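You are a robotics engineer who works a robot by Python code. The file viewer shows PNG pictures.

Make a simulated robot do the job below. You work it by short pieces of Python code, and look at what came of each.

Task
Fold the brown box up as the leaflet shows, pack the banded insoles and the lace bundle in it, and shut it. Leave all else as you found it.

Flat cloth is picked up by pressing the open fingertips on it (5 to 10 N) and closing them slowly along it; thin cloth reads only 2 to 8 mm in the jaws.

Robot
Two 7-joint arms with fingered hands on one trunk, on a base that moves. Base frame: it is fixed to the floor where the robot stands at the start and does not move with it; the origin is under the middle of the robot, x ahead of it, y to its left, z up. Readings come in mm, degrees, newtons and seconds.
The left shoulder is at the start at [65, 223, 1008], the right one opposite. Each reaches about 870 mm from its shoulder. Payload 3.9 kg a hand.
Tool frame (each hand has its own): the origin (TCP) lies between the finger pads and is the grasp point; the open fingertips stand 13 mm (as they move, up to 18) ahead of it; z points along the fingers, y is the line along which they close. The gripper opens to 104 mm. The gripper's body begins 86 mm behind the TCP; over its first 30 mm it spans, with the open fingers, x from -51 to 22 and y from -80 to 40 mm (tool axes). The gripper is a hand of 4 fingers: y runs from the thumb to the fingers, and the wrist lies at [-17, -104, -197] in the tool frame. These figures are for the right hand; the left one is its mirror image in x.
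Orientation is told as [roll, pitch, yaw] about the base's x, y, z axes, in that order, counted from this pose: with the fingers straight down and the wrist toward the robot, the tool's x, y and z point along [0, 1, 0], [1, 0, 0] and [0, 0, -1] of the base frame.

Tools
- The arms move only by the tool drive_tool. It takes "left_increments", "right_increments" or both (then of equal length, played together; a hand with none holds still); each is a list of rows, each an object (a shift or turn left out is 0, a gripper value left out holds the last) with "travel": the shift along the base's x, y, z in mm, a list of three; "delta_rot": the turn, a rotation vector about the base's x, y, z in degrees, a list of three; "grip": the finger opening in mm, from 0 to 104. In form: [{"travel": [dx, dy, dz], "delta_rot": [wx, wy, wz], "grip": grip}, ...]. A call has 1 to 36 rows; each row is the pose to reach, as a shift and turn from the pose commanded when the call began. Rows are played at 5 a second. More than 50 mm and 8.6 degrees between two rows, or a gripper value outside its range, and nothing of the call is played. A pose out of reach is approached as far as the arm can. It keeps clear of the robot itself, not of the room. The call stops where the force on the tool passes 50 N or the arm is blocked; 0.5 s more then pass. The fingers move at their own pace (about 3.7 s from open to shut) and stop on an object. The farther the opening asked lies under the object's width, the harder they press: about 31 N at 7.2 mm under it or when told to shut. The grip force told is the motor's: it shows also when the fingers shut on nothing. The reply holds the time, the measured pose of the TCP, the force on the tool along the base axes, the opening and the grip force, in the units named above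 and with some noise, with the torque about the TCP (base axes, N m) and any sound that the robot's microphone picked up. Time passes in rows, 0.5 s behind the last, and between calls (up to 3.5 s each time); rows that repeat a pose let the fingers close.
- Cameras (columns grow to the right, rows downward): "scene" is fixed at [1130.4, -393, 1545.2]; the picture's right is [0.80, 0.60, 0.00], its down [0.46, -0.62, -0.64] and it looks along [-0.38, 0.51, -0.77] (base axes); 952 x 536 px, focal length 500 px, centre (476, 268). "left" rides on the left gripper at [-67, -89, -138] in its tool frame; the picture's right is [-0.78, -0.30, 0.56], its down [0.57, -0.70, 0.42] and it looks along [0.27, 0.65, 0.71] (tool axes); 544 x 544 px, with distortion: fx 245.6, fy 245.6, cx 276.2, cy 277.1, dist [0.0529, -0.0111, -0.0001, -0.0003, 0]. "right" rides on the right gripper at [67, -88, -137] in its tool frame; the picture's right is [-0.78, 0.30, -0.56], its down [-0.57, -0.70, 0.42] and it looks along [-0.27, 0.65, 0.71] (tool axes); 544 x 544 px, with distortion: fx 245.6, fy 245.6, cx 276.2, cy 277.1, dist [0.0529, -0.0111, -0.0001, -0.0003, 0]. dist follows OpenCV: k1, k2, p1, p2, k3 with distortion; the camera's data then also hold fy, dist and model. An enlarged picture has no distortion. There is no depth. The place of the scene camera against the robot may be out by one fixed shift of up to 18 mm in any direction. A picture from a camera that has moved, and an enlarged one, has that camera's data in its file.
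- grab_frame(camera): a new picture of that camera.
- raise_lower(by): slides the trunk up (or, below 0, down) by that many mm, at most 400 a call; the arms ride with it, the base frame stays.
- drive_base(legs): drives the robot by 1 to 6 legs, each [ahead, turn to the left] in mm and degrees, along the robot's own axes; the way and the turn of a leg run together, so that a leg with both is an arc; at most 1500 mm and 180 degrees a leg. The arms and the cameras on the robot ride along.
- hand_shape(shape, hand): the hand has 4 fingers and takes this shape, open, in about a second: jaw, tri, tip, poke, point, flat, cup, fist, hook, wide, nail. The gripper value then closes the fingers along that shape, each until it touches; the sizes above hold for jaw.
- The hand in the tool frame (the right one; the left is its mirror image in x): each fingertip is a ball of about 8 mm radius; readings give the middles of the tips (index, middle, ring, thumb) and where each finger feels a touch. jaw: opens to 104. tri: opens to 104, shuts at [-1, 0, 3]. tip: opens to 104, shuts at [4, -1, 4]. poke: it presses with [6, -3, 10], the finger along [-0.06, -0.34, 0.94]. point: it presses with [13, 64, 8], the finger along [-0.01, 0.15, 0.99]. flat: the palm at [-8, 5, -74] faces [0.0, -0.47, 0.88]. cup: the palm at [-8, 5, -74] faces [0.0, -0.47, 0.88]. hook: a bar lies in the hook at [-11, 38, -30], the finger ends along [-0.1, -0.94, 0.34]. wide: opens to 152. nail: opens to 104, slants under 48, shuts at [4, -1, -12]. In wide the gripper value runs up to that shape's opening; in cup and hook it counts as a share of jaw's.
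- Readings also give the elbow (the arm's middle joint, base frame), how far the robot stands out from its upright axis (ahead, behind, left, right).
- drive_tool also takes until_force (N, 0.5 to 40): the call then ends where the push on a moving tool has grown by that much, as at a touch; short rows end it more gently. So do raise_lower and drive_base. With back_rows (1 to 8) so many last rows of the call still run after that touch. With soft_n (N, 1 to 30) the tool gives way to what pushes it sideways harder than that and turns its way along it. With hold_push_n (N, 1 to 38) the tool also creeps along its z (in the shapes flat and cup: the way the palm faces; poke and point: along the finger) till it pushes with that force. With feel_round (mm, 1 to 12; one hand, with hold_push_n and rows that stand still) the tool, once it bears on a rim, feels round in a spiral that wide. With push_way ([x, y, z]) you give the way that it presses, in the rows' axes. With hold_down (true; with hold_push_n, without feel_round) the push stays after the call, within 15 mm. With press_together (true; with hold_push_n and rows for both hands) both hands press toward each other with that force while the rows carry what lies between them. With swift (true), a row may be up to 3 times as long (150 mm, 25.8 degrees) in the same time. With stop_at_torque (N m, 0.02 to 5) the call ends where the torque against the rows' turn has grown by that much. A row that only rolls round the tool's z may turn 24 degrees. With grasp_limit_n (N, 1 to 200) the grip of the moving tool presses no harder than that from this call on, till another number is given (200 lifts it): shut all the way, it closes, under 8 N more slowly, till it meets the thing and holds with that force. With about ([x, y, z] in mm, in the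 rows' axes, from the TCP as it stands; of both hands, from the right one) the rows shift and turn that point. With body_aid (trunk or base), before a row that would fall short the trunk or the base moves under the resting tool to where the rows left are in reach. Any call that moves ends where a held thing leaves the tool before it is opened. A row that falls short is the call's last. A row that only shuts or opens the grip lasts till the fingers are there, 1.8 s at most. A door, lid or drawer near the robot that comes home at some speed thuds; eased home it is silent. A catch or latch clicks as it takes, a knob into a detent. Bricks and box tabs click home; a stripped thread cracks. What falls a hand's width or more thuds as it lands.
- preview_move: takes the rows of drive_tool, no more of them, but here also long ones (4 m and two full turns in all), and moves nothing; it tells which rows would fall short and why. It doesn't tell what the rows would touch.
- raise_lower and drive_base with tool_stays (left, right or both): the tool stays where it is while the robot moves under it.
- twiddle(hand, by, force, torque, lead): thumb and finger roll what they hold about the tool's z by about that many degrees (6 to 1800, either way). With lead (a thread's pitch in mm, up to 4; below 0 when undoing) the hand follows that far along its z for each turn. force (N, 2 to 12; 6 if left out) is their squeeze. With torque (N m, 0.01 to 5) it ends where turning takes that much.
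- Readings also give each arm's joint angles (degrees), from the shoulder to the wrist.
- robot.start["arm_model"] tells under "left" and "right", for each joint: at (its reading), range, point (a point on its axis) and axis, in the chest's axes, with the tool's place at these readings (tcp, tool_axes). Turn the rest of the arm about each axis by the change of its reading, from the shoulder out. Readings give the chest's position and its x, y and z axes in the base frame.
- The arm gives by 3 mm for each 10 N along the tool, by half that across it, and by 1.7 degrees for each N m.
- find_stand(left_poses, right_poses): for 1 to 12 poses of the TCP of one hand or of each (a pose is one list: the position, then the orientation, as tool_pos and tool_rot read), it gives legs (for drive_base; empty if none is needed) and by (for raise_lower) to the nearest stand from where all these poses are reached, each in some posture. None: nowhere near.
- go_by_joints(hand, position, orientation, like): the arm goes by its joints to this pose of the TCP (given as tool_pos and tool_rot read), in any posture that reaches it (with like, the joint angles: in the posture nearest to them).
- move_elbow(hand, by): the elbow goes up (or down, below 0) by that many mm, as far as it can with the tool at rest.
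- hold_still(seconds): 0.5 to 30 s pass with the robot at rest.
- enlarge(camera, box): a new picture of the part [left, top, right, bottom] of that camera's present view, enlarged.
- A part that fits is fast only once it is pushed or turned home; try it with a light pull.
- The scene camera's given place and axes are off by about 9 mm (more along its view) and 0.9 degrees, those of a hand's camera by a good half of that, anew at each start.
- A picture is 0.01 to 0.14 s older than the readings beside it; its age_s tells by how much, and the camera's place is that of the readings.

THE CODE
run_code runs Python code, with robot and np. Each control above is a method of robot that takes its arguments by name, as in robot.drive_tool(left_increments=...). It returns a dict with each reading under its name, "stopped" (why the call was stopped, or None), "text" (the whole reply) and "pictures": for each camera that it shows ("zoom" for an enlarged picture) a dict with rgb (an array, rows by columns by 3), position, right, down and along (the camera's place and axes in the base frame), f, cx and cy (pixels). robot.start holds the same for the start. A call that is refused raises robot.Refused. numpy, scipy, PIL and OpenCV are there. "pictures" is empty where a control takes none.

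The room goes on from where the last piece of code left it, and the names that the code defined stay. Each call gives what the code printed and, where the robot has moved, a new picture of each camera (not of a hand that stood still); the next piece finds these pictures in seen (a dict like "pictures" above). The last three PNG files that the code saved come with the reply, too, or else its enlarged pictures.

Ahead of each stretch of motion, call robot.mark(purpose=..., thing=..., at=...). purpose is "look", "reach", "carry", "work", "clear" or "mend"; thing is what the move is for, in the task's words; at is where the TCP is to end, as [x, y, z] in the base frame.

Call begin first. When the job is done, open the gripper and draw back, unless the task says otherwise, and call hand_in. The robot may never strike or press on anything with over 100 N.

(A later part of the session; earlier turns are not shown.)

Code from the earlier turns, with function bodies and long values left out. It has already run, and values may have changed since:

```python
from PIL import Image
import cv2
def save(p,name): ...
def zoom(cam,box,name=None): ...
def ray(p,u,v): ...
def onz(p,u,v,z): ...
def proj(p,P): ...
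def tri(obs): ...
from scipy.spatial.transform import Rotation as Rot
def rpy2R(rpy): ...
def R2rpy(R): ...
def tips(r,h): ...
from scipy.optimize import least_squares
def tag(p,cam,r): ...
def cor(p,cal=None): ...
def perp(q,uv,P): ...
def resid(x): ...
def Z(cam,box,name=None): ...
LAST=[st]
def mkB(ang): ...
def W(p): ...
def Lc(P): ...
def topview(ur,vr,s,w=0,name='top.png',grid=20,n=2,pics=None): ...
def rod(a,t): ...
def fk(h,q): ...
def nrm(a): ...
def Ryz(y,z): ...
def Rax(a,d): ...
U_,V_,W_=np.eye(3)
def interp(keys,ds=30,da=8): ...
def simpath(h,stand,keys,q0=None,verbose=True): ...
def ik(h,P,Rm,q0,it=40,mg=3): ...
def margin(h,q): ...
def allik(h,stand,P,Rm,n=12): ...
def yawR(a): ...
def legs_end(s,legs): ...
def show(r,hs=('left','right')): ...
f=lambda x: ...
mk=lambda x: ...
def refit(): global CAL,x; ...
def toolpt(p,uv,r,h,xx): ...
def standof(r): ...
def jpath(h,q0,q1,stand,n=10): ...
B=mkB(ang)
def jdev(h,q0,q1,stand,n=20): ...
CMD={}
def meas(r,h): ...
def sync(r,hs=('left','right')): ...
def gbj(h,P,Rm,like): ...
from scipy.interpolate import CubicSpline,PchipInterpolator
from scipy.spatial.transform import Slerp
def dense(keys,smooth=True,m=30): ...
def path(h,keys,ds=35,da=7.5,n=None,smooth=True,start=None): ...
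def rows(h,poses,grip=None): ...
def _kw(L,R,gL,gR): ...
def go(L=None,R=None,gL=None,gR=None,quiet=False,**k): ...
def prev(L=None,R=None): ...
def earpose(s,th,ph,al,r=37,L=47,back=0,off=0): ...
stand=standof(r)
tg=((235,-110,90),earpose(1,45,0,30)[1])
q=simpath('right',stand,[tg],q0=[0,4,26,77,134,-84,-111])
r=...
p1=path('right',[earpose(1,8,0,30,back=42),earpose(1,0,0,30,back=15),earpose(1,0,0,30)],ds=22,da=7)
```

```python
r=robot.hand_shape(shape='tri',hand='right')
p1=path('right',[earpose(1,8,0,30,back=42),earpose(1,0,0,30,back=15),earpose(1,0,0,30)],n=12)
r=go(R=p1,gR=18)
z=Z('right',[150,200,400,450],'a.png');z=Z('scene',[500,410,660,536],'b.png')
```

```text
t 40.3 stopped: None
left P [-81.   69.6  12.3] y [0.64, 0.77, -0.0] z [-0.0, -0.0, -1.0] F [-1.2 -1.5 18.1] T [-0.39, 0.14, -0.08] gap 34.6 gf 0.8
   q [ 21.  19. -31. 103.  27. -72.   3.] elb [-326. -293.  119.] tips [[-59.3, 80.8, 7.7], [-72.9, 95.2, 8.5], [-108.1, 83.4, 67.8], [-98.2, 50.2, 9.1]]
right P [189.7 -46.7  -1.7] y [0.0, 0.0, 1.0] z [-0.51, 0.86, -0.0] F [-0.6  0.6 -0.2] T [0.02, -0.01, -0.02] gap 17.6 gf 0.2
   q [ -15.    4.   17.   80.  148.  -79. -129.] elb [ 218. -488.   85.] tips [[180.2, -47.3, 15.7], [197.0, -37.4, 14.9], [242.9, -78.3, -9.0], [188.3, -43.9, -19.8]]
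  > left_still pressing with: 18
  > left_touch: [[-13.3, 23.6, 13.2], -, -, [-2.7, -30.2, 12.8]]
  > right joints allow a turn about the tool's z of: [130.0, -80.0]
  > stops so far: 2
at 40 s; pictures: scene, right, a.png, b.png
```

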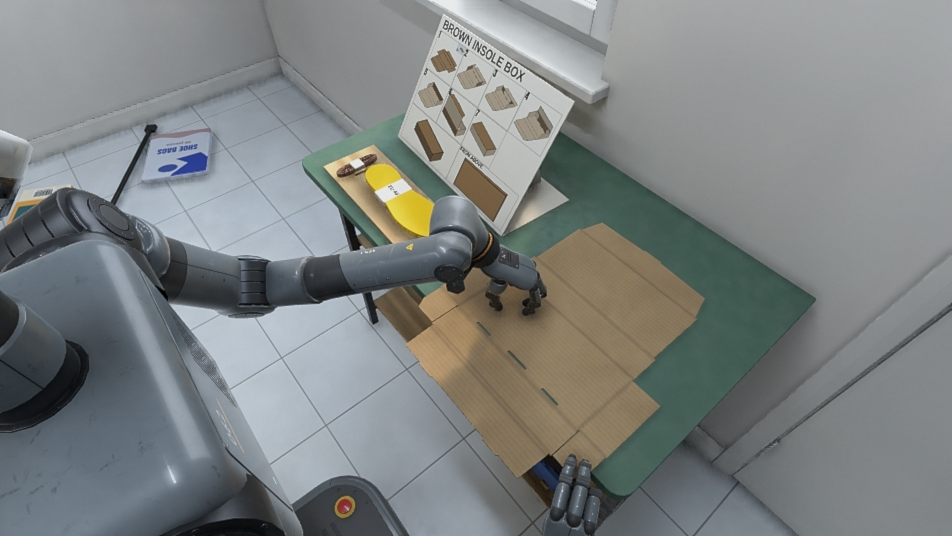

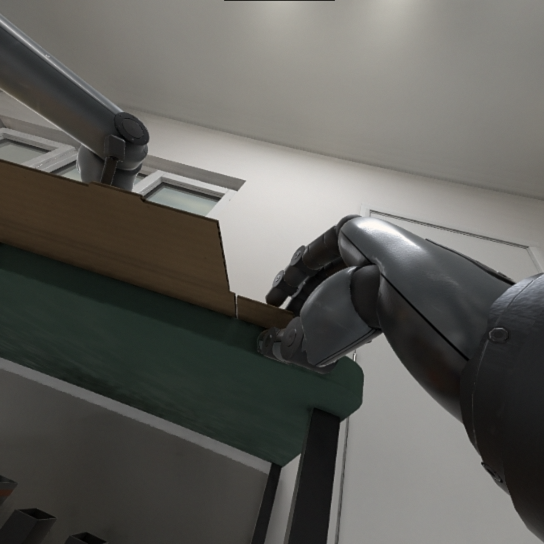

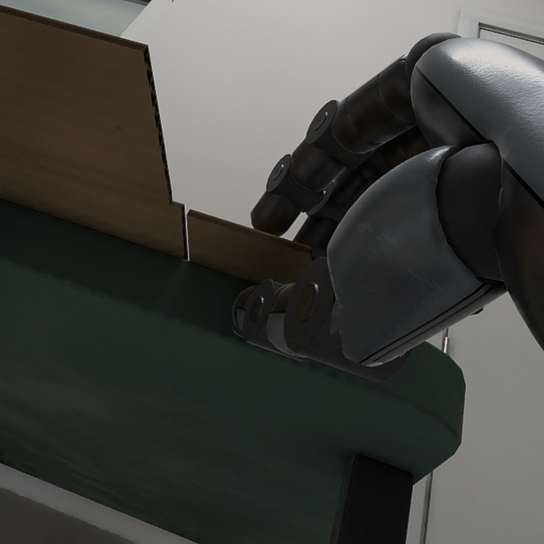

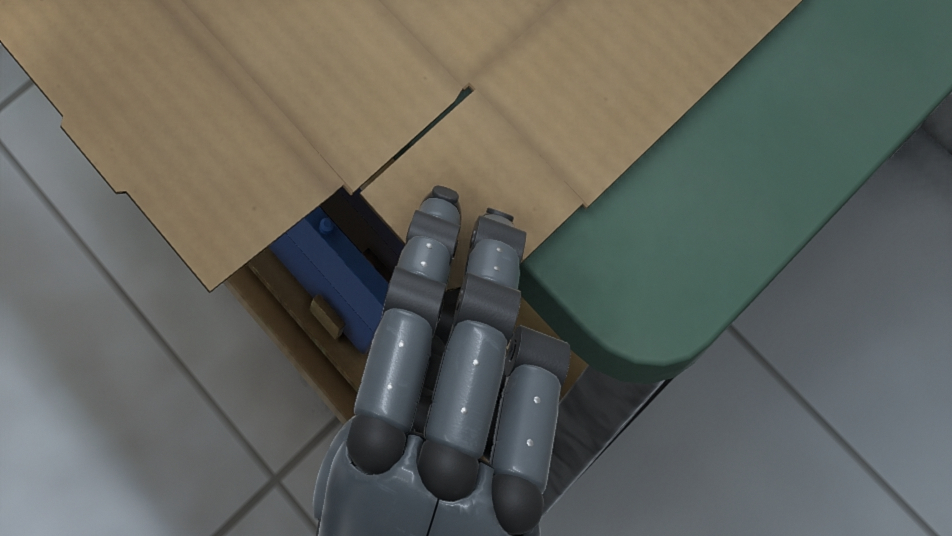

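```python
robot.mark(purpose='work',thing='fold up the right side wall of the brown box',at=W(earpose(1,115,0,30)[0]).tolist())
pp=[CMD['right']]*2+[earpose(1,t,0,30) for t in (2,6,11,17,23,29,35,41,47,53,57,60)]
r=go(R=pp,gR=0,grasp_limit_n=20)
def mom(r,h,Pt):
    F=np.array(r[h+'_ft_force'])@B;T=np.array(r[h+'_ft_torque'])@B;return np.round(T+np.cross((Lc(r[h+'_tool_pos'])-Pt)/1000,F),3).tolist()
print(mom(r,'right',[151.5,1,-2]))
z=Z('right',[150,180,420,450],'a.png');z=Z('scene',[500,370,680,510],'b.png');z=Z('left',[300,0,544,244],'c.png')
```

```text
t 44.1 stopped: None
left P [-80.5  70.4  12.5] y [0.64, 0.77, 0.0] z [-0.0, 0.0, -1.0] F [-1.6 -1.  18.3] T [-0.32, 0.23, -0.09] gap 34.5 gf 0.6
   q [ 21.  19. -31. 103.  27. -72.   3.] elb [-327. -293.  119.] tips [[-58.8, 81.5, 8.0], [-72.4, 95.9, 8.7], [-107.5, 84.0, 68.0], [-97.7, 51.0, 9.3]]
right P [171.6 -46.4  31. ] y [-0.86, -0.0, 0.51] z [-0.25, 0.86, -0.43] F [3.  0.7 0.8] T [-0.04, 0.13, 0.02] gap 0.5 gf 19.8
   q [ -28.   25.    5.  124.  107.  -45. -128.] elb [ 301. -558.  127.] tips [[159.4, -46.9, 27.9], [171.5, -38.8, 39.7], [205.4, -86.5, 79.0], [176.6, -44.8, 26.6]]
  > left_still pressing with: 18
  > left_touch: [[-12.8, 24.0, 13.1], -, -, [-3.2, -30.0, 12.8]]
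  > right_touch: [[9.8, 4.4, 4.4], [-10.4, -1.1, 3.1], -, [-1.6, -2.4, 1.5]]
  > right joints allow a turn about the tool's z of: [90.0, -260.0]
  > stops so far: 2
[-0.103, 0.217, 0.177]
at 44 s; pictures: scene, right, a.png, b.png, c.png
```

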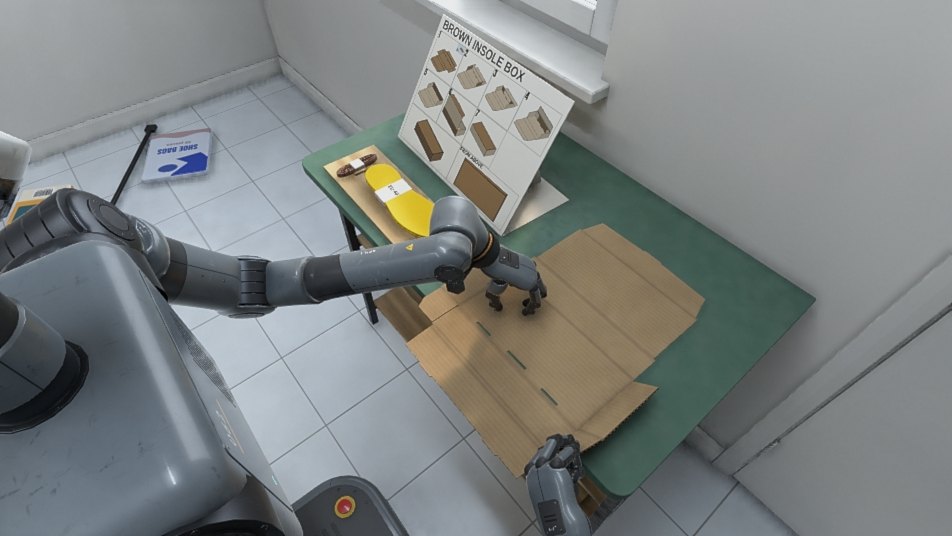

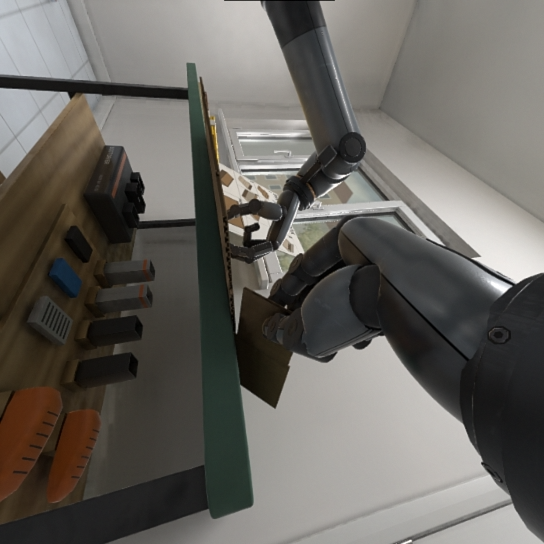

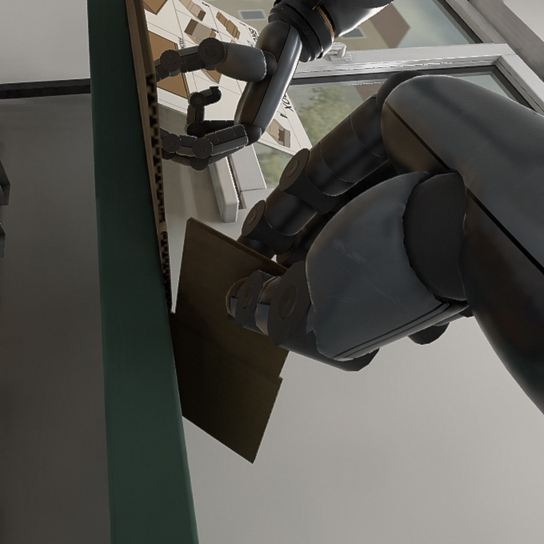

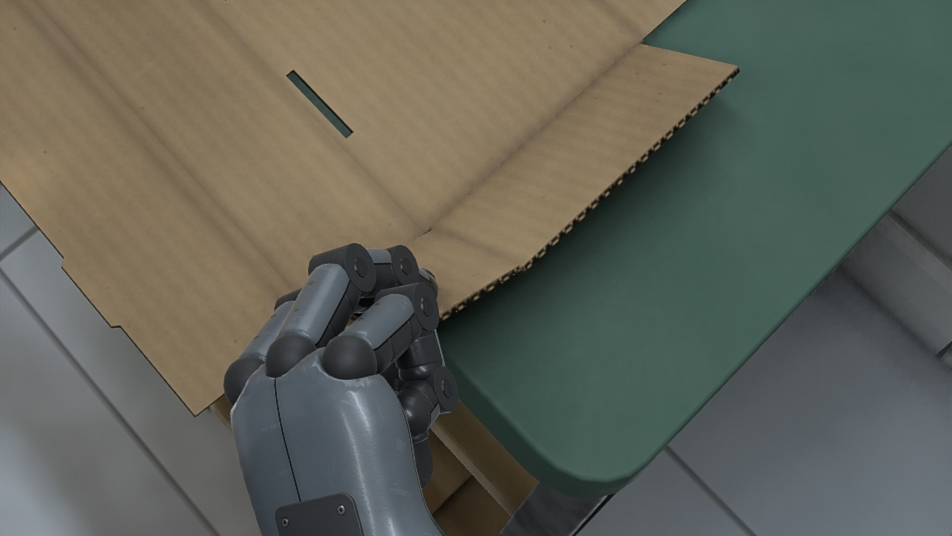

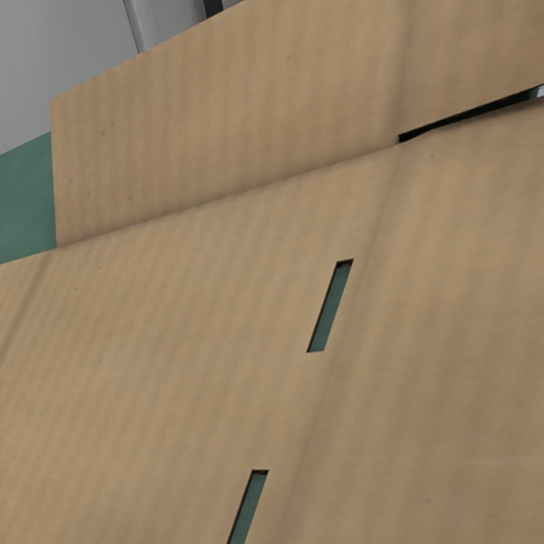

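```python
BX=dict(du=0,dv=0,dw=0,yaw=0,tilt=0,roll=0,sR=0,sL=0,eR=0,eL=0,f=0,f1=0,f2=0,b=0,l=0,t=0)
HW=-1.5
def panels(S):
    def hinge(pt,axis,a):
        Rm=Rax(axis,a);pt=np.array(pt,float);return lambda P:(np.array(P,float)-pt)@Rm.T+pt
    def p3(l,w=HW): return np.array([[a,b,w] for a,b in l],float)
    out={'base':p3([(-151.5,-1.5),(151.5,-1.5),(151.5,135.5),(-151.5,135.5)],0)}
    for i,(a,b,c,d) in enumerate([(-102.5,-66,2.5,7),(-23,22.7,6.5,11),(65.7,102.3,2.5,7)]): out['slot%d'%i]=p3([(a,c),(b,c),(b,d),(a,d)],0)
    for s,k in((1,'R'),(-1,'L')):
        hs=hinge((s*151.5,0,HW),V_,-s*S['s'+k]);he=hinge((0,0.7,HW),U_,-S['e'+k])
        out['side'+k]=hs(p3([(s*151.5,0.7),(s*209.5,0.7),(s*209.5,133),(s*151.5,133)]))
        out['ear'+k]=hs(he(p3([(s*155,0.7),(s*208,0.7),(s*208,-38),(s*198,-58.7),(s*155,-58.7)])))
    hf=hinge((0,-1.5,HW),U_,-S['f']);h1=hinge((0,-60.7,HW),U_,-S['f1']);h2=hinge((0,-66.2,HW),U_,-S['f2'])
    out['front']=hf(p3([(-153,-1.5),(153,-1.5),(153,-60.7),(-153,-60.7)]))
    out['strip']=hf(h1(p3([(-149,-60.7),(149,-60.7),(149,-66.2),(-149,-66.2)])))
    out['inner']=hf(h1(h2(p3([(-149,-66.2),(149,-66.2),(146,-123),(102,-123),(100,-126),(69,-126),(67,-123),(-66,-123),(-68,-126),(-100,-126),(-102,-123),(-146,-123)]))))
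    hb=hinge((0,135.5,HW),U_,S['b']);hl=hinge((0,194.7,HW),U_,S['l']);ht=hinge((0,322.3,HW),U_,S['t'])
    out['back']=hb(p3([(-151.5,135.5),(151.5,135.5),(151.5,194.7),(-151.5,194.7)]))
    out['lid']=hb(hl(p3([(-147,194.7),(147,194.7),(147,322.3),(-147,322.3)])))
    out['tuck']=hb(hl(ht(p3([(-142,322.3),(142,322.3),(128.5,373),(21.5,378.5),(20,381),(-20,381),(-21.5,378.5),(-128.5,373)]))))
    G=Rax(W_,S['yaw'])@Rax(U_,S['tilt'])@Rax(V_,S['roll'])
    return {k:v@G.T+[S['du'],S['dv'],S['dw']] for k,v in out.items()}
def overlay(p,S,name):
    im=np.ascontiguousarray(p['rgb']).copy();q=cor(p)
    for k,P in panels(S).items():
        if ((W(P)-q['position'])@q['along']).min()<10: continue
        cv2.polylines(im,[np.round(proj(q,W(P))*16).astype(np.int32)],True,(0,255,255),1,cv2.LINE_AA,4)
    Image.fromarray(im).save(name)
def fitbox(obs,keys,S=None):
    S=dict(S or BX)
    def f(xv):
        T=dict(S);T.update(zip(keys,xv));Pn=panels(T)
        return np.concatenate([proj(cor(p),W(Pn[k][i]))[0]-uv for p,k,i,uv in obs])
    so=least_squares(f,[S[k] for k in keys]);S.update(zip(keys,so.x))
    print({k:round(float(S[k]),1) for k in keys},'res',np.round(so.fun,1));return S
za=Z('right',[150,180,420,450]);zb=Z('scene',[500,370,680,510]);zc=Z('left',[300,0,544,244])
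BX.update(sR=45,eR=15)
BX=fitbox([(zb,'sideR',2,(739,69)),(zb,'sideR',1,(527,268)),(zc,'sideR',2,(50,100)),(za,'sideR',2,(253,462)),(za,'sideR',1,(282,379)),(za,'earR',4,(190,218))],['sR','eR'])
overlay(za,BX,'a.png');overlay(zb,BX,'b.png');overlay(zc,BX,'c.png')
```

```text
{'sR': 46.9, 'eR': 14.1} res [-0.6 -4.6 -3.5 -2.2 -3.8  3.9 -0.2  2.8 -2.5  6.1  1.7  2.1]
at 44 s; pictures: a.png, b.png, c.png
```

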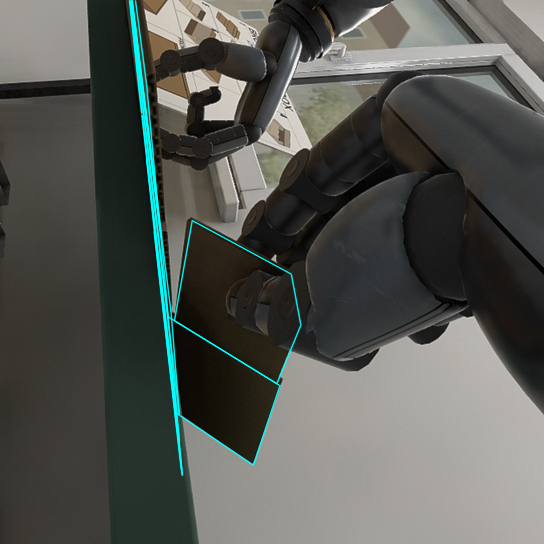

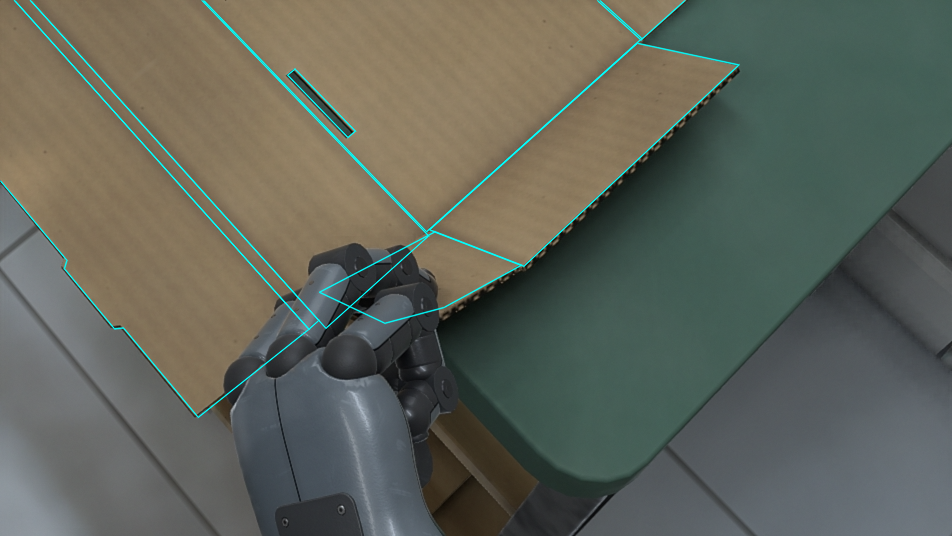

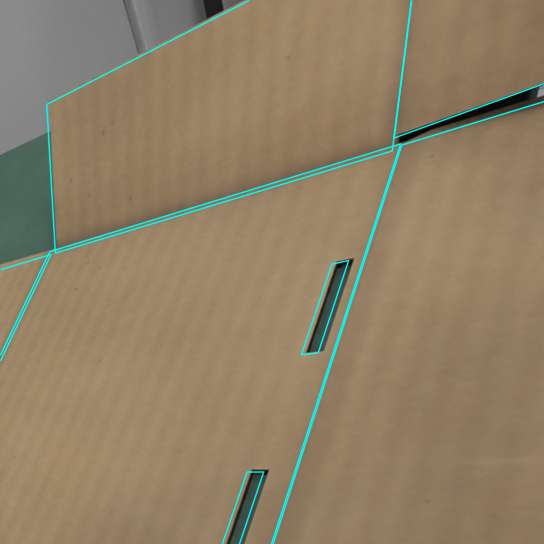

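```python
pp=[earpose(1,t,0,30) for t in (63,69,76,83,90,97,104,110,116,121,124)]
r=go(R=pp)
print(mom(r,'right',[151.5,1,-2]))
za=Z('right',[150,180,420,450]);zb=Z('scene',[500,360,680,500]);zc=Z('left',[300,0,544,244])
BX.update(sR=110,eR=12)
overlay(za,BX,'a.png');overlay(zb,BX,'b.png');overlay(zc,BX,'c.png')
```

```text
t 46.8 stopped: None
left P [-79.   70.   13.5] y [0.64, 0.77, -0.01] z [-0.01, -0.0, -1.0] F [-2.3 -1.1 18.8] T [-0.45, 0.26, 0.01] gap 34.5 gf 0.5
   q [ 21.  19. -31. 103.  27. -72.   3.] elb [-327. -289.  120.] tips [[-57.3, 81.2, 8.8], [-70.9, 95.6, 9.6], [-105.8, 83.8, 69.1], [-96.1, 50.6, 10.4]]
right P [129.9 -47.3  32.2] y [-0.83, 0.01, -0.56] z [0.28, 0.87, -0.41] F [3.6 0.7 1.1] T [0.02, 0.08, -0.02] gap 0.7 gf 20.4
   q [-21.  22. -32. 135.  -2. -58. -93.] elb [ 276. -523.  107.] tips [[127.5, -47.5, 20.6], [121.9, -38.8, 36.3], [101.2, -87.8, 83.1], [135.7, -45.3, 34.4]]
  > left_still pressing with: 18
  > left_touch: [[-13.0, 23.6, 12.6], -, -, [-3.1, -30.2, 13.2]]
  > right_touch: [[9.5, 4.0, 3.0], [-10.3, -0.9, 3.1], -, [-1.1, -2.0, 1.2]]
  > right joints allow a turn about the tool's z of: [110.0, -130.0]
  > stops so far: 2
[-0.055, 0.226, 0.141]
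at 47 s; pictures: scene, right, a.png, b.png, c.png
```

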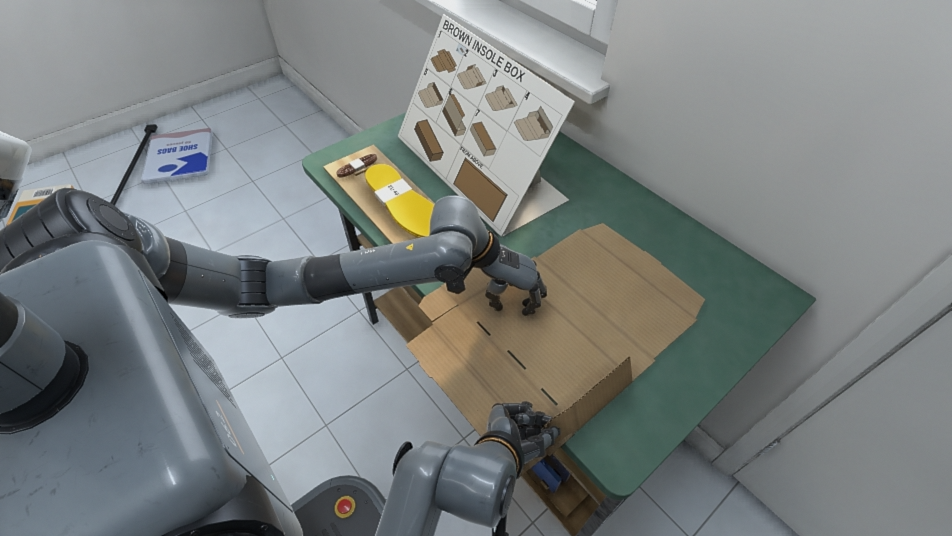

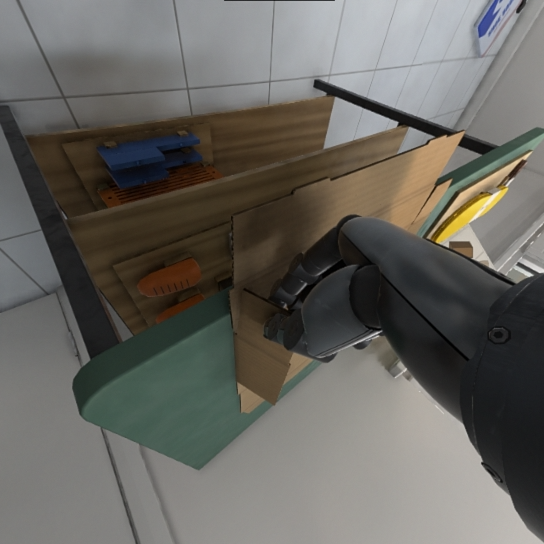

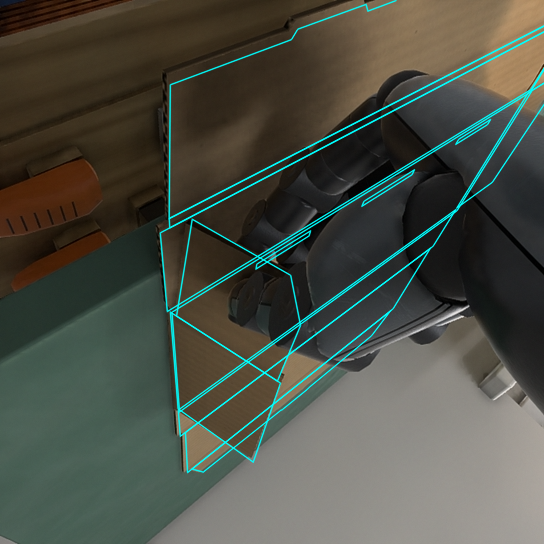

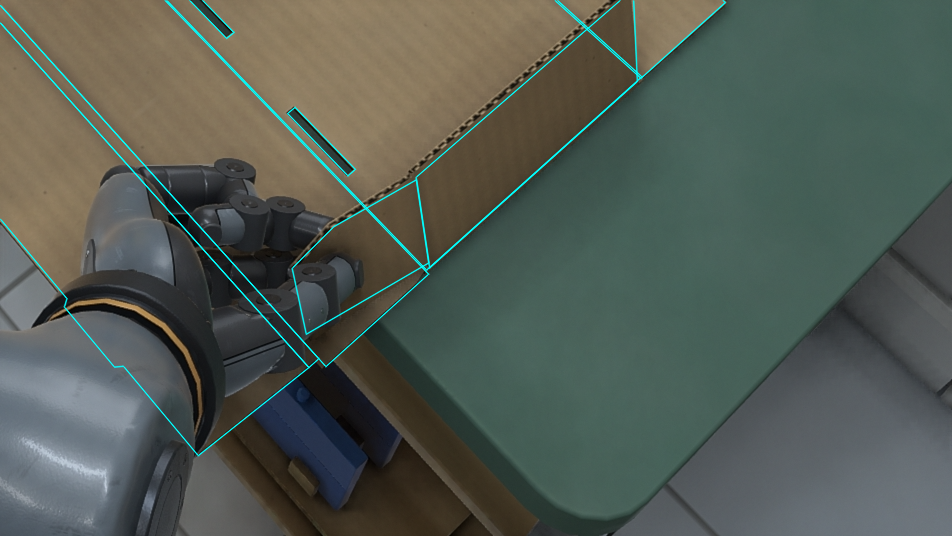

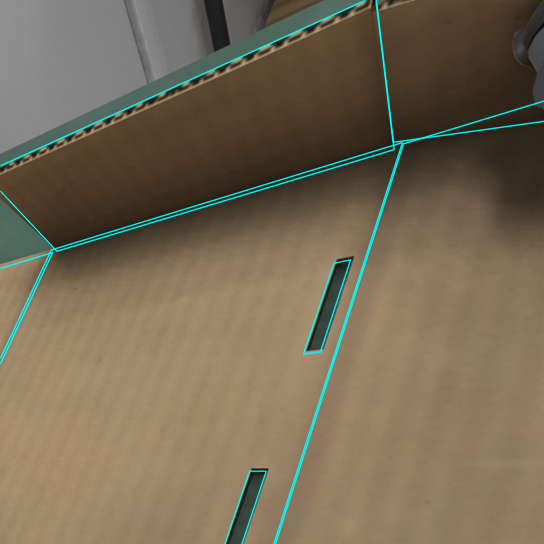

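```python
pp=[earpose(1,t,0,30) for t in (120,113,106,99,94,92)]
r=go(R=pp)
def avgmom(h,Pt,n=8):
    ms=[];Fs=[]
    for i in range(n):
        rr=robot.grab_frame(camera='scene')
        if h+'_ft_force' not in rr: print(rr.keys());return
        ms.append(mom(rr,h,Pt));Fs.append(np.array(rr[h+'_ft_force'])@B)
    print(np.round(np.mean(ms,0),3).tolist(),np.round(np.std(ms,0),3).tolist(),np.mean(Fs,0))
print(mom(r,'right',[151.5,1,-2]));avgmom('right',[151.5,1,-2],2)
za=Z('right',[150,180,420,450]);zb=Z('scene',[500,350,680,490]);zc=Z('left',[300,0,544,244])
BX.update(sR=90,eR=2)
overlay(zb,BX,'b.png')
```

```text
t 48.4 stopped: None
left P [-79.1  70.   12.1] y [0.64, 0.77, 0.0] z [-0.0, 0.0, -1.0] F [-1.9 -1.3 18.8] T [-0.31, 0.16, -0.04] gap 34.5 gf 0.8
   q [ 21.  19. -31. 103.  27. -72.   3.] elb [-328. -292.  118.] tips [[-57.7, 82.1, 8.1], [-71.1, 95.6, 8.3], [-106.2, 83.6, 67.6], [-96.3, 50.6, 8.9]]
right P [149.9 -49.1  36.2] y [-1.0, 0.01, -0.03] z [0.02, 0.87, -0.5] F [ 0.7 -0.1 -1.6] T [-0.0, 0.06, -0.01] gap 1.1 gf 20.1
   q [-28.  32. -13. 138.  48. -39. -99.] elb [ 325. -554.  143.] tips [[141.1, -49.7, 28.2], [143.7, -41.0, 44.2], [152.7, -89.7, 94.5], [156.1, -47.1, 35.0]]
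  > left_still pressing with: 18
  > left_touch: [[-13.4, 25.1, 12.6], -, -, [-3.0, -29.9, 12.4]]
  > right_touch: [[7.5, 2.7, 3.1], [-10.1, 1.5, 2.6], -, [-0.7, -0.3, 2.4]]
  > right joints allow a turn about the tool's z of: [80.0, -180.0]
  > stops so far: 2
[0.081, 0.083, 0.023]
dict_keys(['stopped', 'text', 'taken', 'pictures'])
at 48 s; pictures: scene, right, b.png
```

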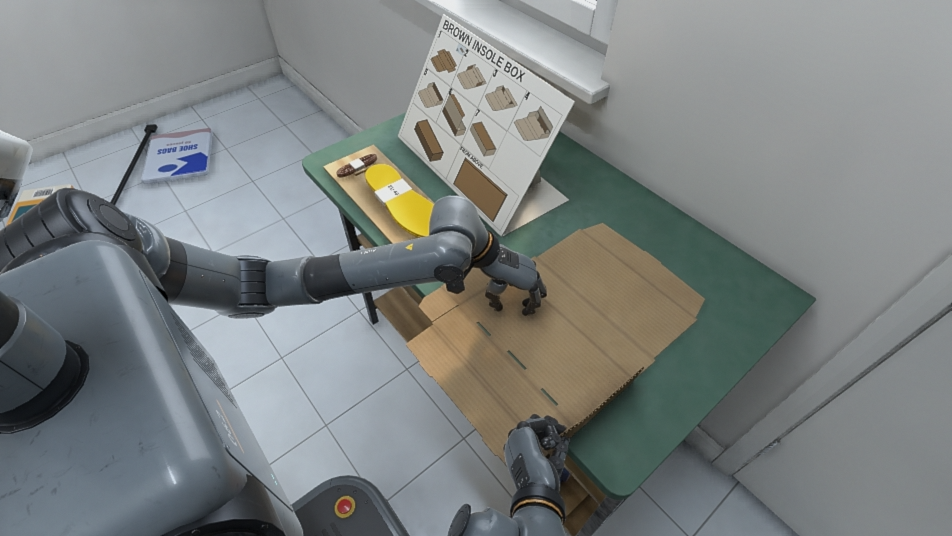

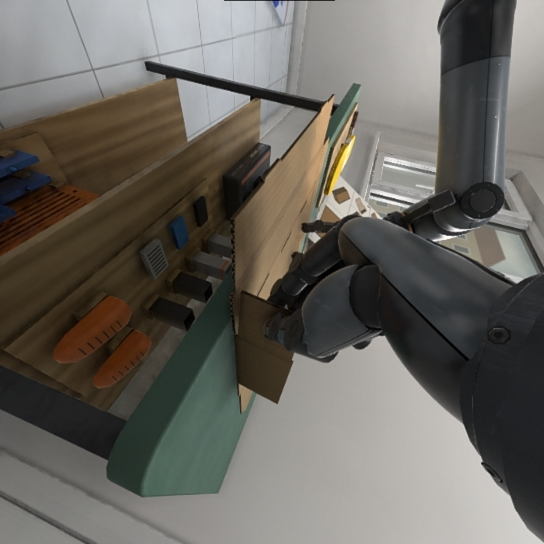

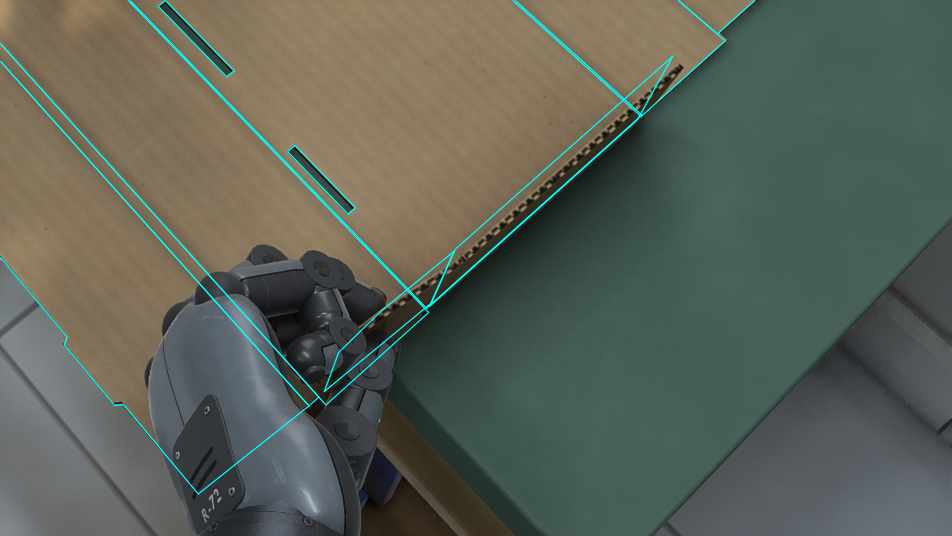

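```python
def thumb_at(Pt,Rm,g): return np.array(Pt,float)-Rm@np.array([0,-(g/2+8.7),3.0]),Rm
def wallpt(s,th,rad,v,off=10):
    return np.array([s*151.5,0,HW])+Rax(V_,-s*th)@np.array([s*rad,v,-off])
def earpt(s,th,ph,rad,L,off=10):
    return np.array([s*151.5,0.7,HW])+Rax(V_,-s*th)@Rax(U_,-ph)@np.array([s*rad,-L,-off])
RP=lambda s,al=65:earpose(s,90,0,al)[1]
pp=path('right',[thumb_at((186,-35,36),RP(1,42),50),thumb_at(wallpt(1,60,47,12),RP(1),50)],n=9)
r=go(R=pp,gR=50)
za=Z('right',[150,180,420,450]);zb=Z('scene',[500,350,680,490]);zc=Z('left',[300,0,544,244])
BX.update(sR=72,eR=0)
overlay(za,BX,'a.png');overlay(zb,BX,'b.png');overlay(zc,BX,'c.png')
```

```text
t 50.5 stopped: None
left P [-79.2  70.1  12.1] y [0.64, 0.77, -0.0] z [-0.0, 0.0, -1.0] F [-1.  -0.6 18.4] T [-0.28, 0.12, -0.05] gap 34.5 gf 1.0
   q [ 21.  19. -31. 103.  27. -72.   3.] elb [-328. -294.  122.] tips [[-57.8, 82.2, 8.0], [-71.1, 95.7, 8.3], [-106.2, 83.8, 67.6], [-96.3, 50.7, 8.9]]
right P [151.2  10.4  36.4] y [-1.0, -0.0, -0.0] z [-0.0, 0.42, -0.91] F [ 0.6 -0.5 -0.5] T [0.02, -0.0, 0.02] gap 50.3 gf 0.0
   q [  5.  35. -12. 121.  61. -75. -68.] elb [ 350. -381.  135.] tips [[117.8, 3.0, 28.3], [119.3, 22.0, 37.2], [159.1, 14.7, 97.9], [185.1, 11.8, 34.1]]
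  > left_still pressing with: 18
  > left_touch: [[-13.2, 24.4, 12.1], -, -, [-2.8, -30.0, 13.5]]
  > right_touch: [-, -, -, [-1.7, -30.5, -11.3]]
  > right joints allow a turn about the tool's z of: [70.0, -220.0]
  > stops so far: 2
at 50 s; pictures: scene, right, a.png, b.png, c.png
```

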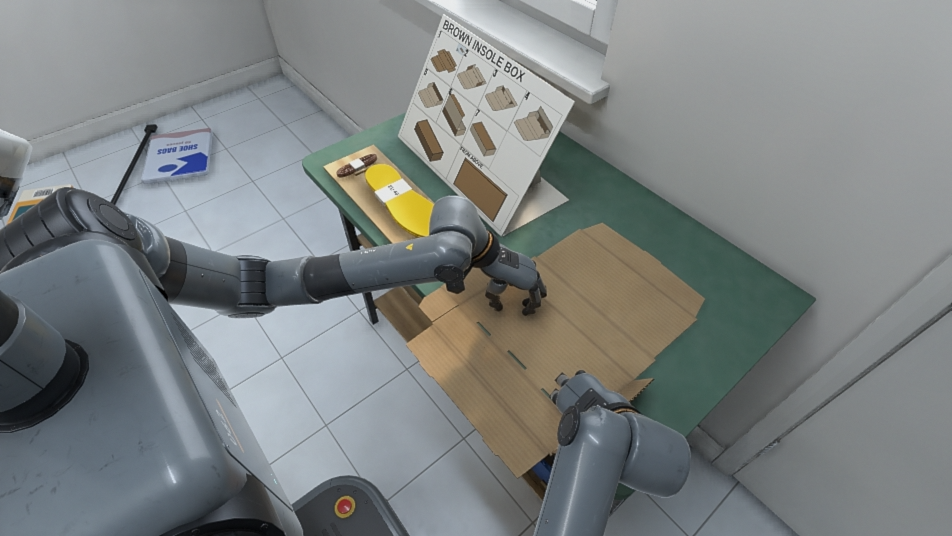

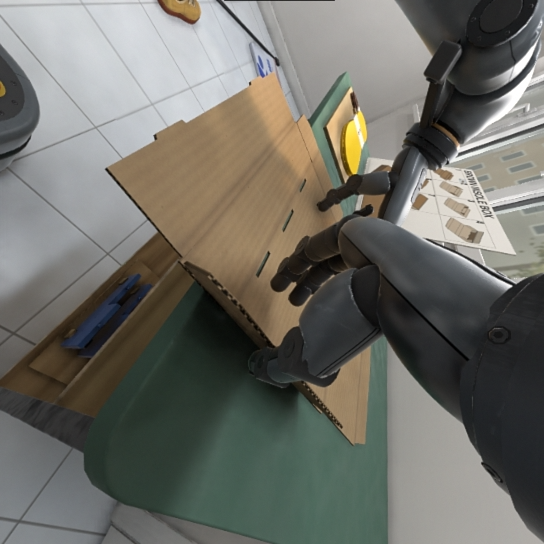

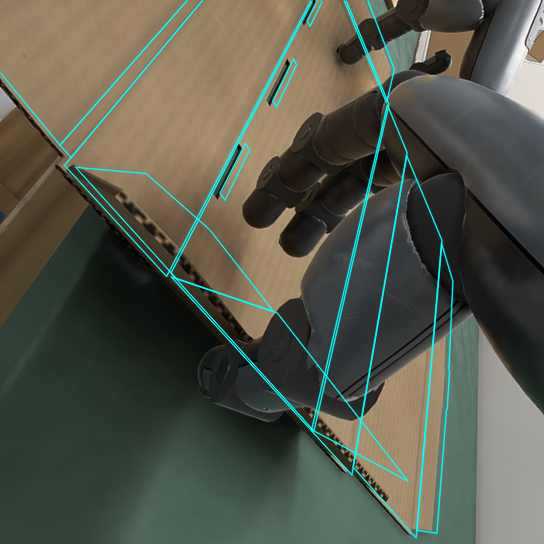

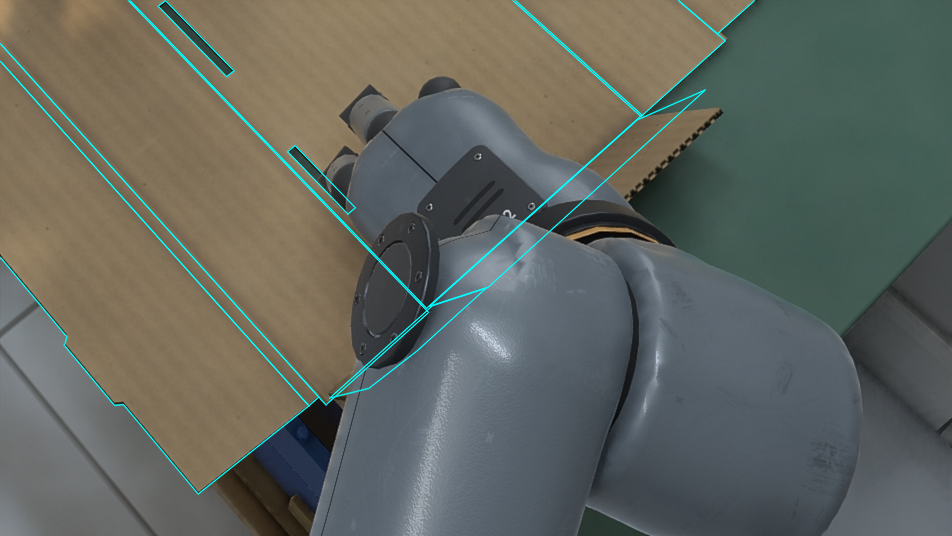

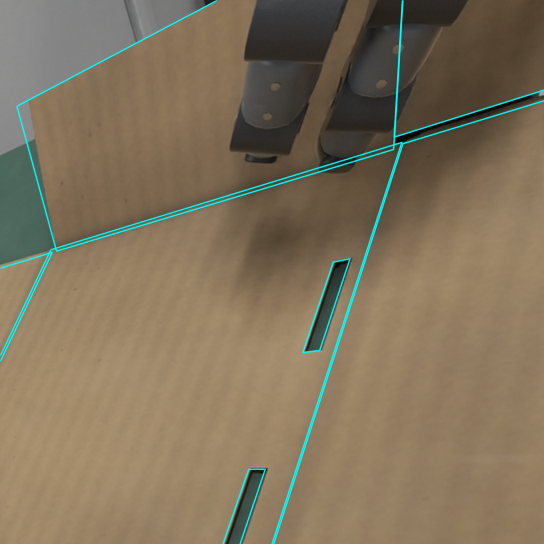

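```python
pp=[thumb_at(wallpt(1,t,46,12),RP(1),50) for t in np.linspace(66,147,14)]
r=go(R=pp,until_force=12)
print(mom(r,'right',[151.5,1,-2]))
za=Z('right',[150,180,420,450]);zc=Z('left',[300,0,544,244])
BX.update(sR=147,eR=0)
overlay(za,BX,'a.png');overlay(zc,BX,'c.png')
```

```text
t 53.7 stopped: None
left P [-79.2  70.1  12.1] y [0.64, 0.77, 0.0] z [-0.0, 0.0, -1.0] F [-1.3  0.5 17.5] T [-0.33, 0.2, 0.0] gap 34.5 gf 1.0
   q [ 21.  19. -31. 103.  27. -72.   3.] elb [-328. -294.  122.] tips [[-57.8, 82.2, 8.1], [-71.1, 95.7, 8.4], [-106.2, 83.6, 67.7], [-96.3, 50.7, 8.9]]
right P [86.7 11.  36.7] y [-1.0, 0.0, -0.0] z [0.0, 0.43, -0.9] F [ 5.8 -1.9  4.2] T [0.01, -0.17, -0.06] gap 50.8 gf 0.0
   q [  8.  31. -21. 121.  52. -73. -61.] elb [ 325. -364.  123.] tips [[53.3, 3.7, 28.5], [54.8, 22.6, 37.4], [94.4, 15.0, 98.2], [122.3, 13.1, 34.5]]
  > left_still pressing with: 18
  > left_touch: [[-13.6, 25.1, 12.8], -, -, [-3.0, -30.1, 13.4]]
  > right_touch: [-, -, -, [1.5, -31.1, 7.3]]
  > right joints allow a turn about the tool's z of: [70.0, -230.0]
  > stops so far: 2
[0.129, 0.326, 0.008]
at 54 s; pictures: scene, right, a.png, c.png
```

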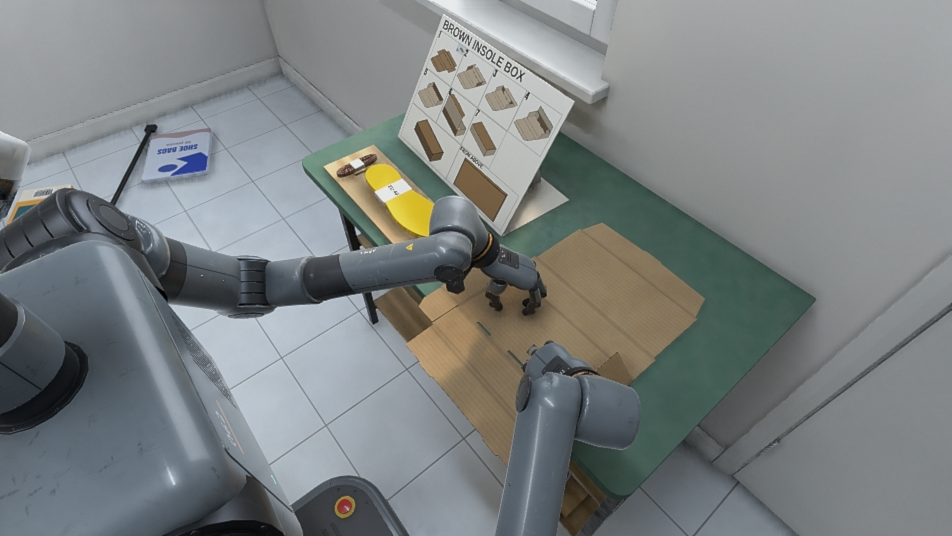

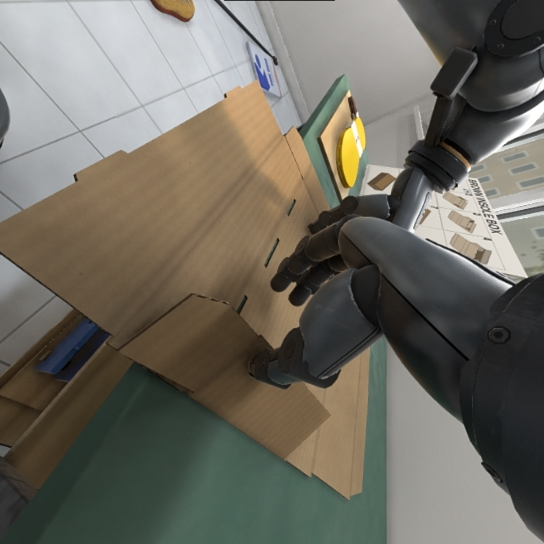

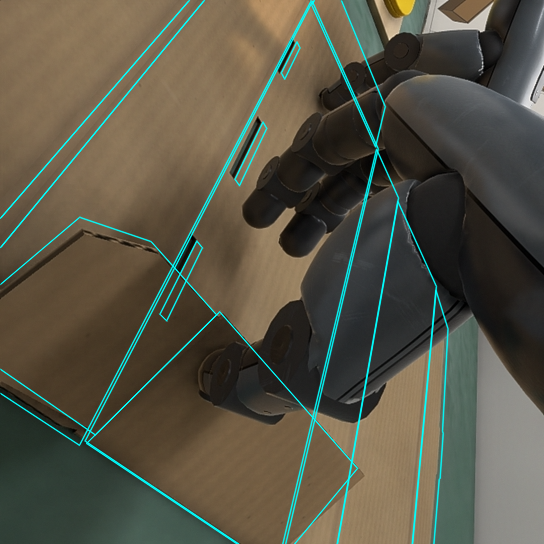

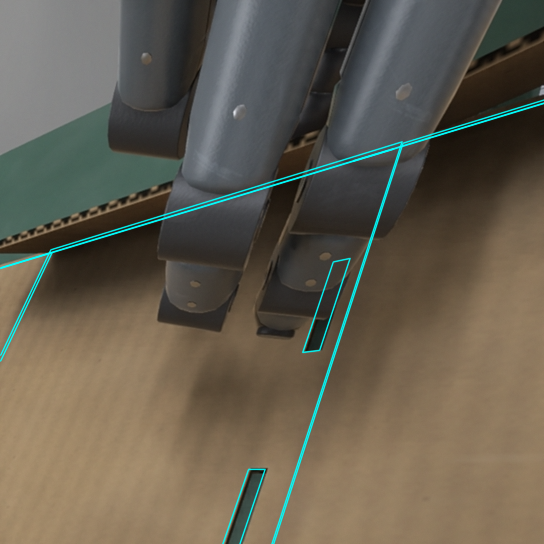

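```python
robot.mark(purpose='reach',thing='right ear of the brown box',at=W(thumb_at(wallpt(1,62,42,-44),RP(1),50)[0]).tolist())
pp=[thumb_at(wallpt(1,t,rd,v),RP(1),50) for t,rd,v in [(140,46,12),(126,46,12),(110,46,10),(94,46,4),(80,45,-6),(69,44,-20),(63,43,-35),(62,42,-44)]]
r=go(R=pp)
za=Z('right',[150,230,450,530]);zb=Z('scene',[500,350,680,490]);zc=Z('left',[300,0,544,244])
BX.update(sR=80,eR=0)
overlay(za,BX,'a.png');overlay(zb,BX,'b.png');overlay(zc,BX,'c.png')
```

```text
t 55.6 stopped: None
left P [-79.3  70.1  12.1] y [0.64, 0.77, 0.0] z [-0.0, 0.0, -1.0] F [-0.5 -0.1 18.3] T [-0.36, 0.19, -0.03] gap 34.5 gf 0.3
   q [ 21.  19. -31. 103.  27. -72.   3.] elb [-328. -294.  122.] tips [[-57.9, 82.1, 8.1], [-71.2, 95.6, 8.3], [-106.3, 83.7, 67.6], [-96.4, 50.6, 8.9]]
right P [146.2 -45.9  35. ] y [-1.0, -0.0, 0.0] z [-0.0, 0.43, -0.9] F [ 0.2 -0.4  0.4] T [-0.02, 0.03, -0.01] gap 49.4 gf 0.0
   q [ -6.  36. -11. 131.  59. -74. -67.] elb [ 357. -437.  128.] tips [[112.8, -53.3, 26.9], [114.3, -34.4, 35.9], [154.2, -41.9, 96.5], [180.4, -43.6, 32.4]]
  > left_still pressing with: 18
  > left_touch: [[-13.5, 25.9, 12.9], -, -, [-2.8, -30.3, 12.1]]
  > right joints allow a turn about the tool's z of: [70.0, -220.0]
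  > stops so far: 2
at 56 s; pictures: scene, right, a.png, b.png, c.png
```

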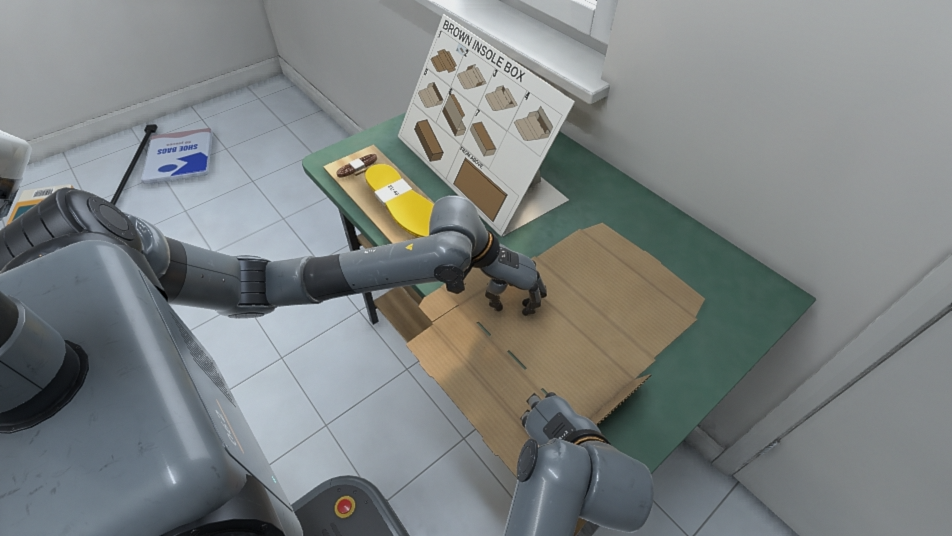

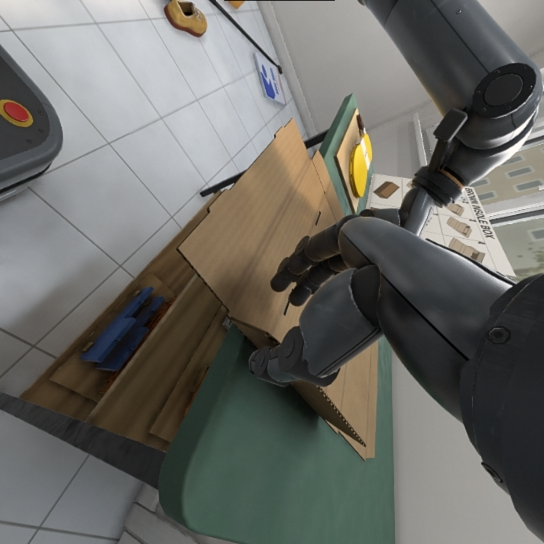

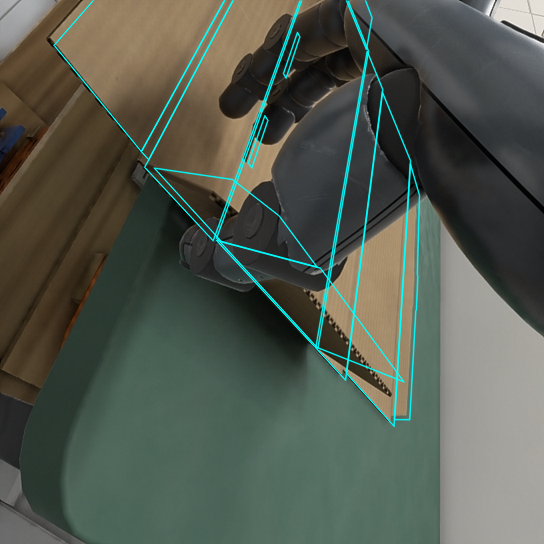

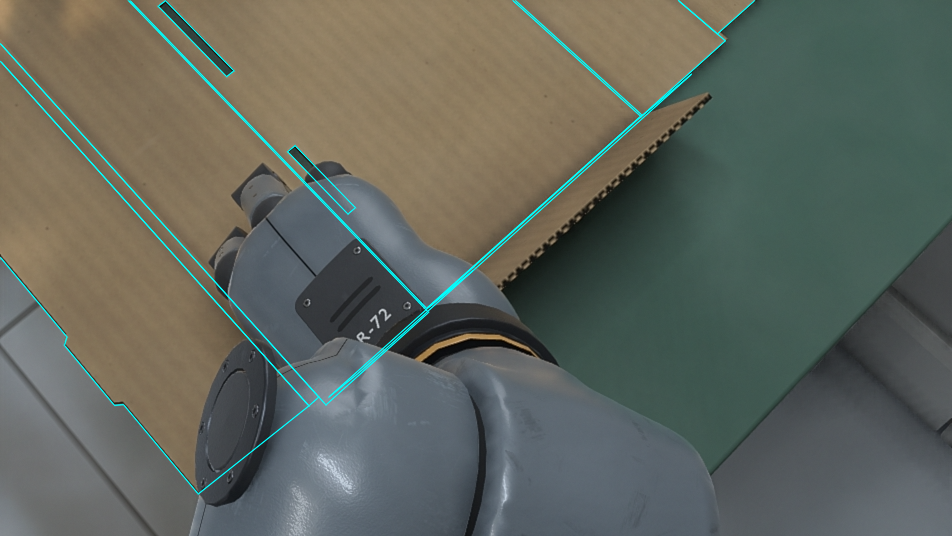

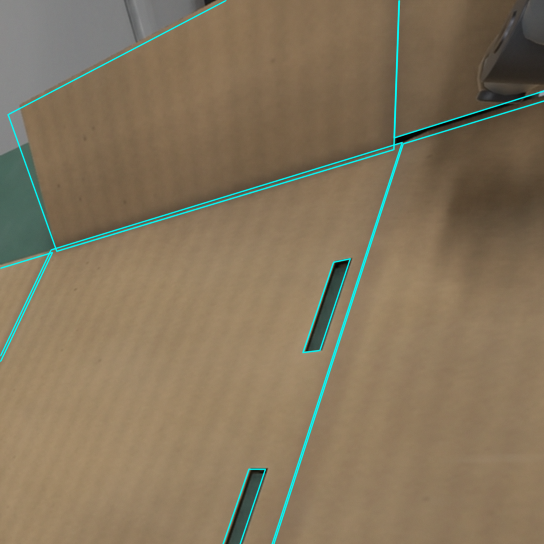

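```python
BX=fitbox([(zb,'sideR',2,(710,95))],['sR'])
zb=Z('scene',[500,350,680,490]);overlay(zb,BX,'b.png')
```

```text
{'sR': 69.1} res [-0.4  0.3]
at 56 s; pictures: b.png
```

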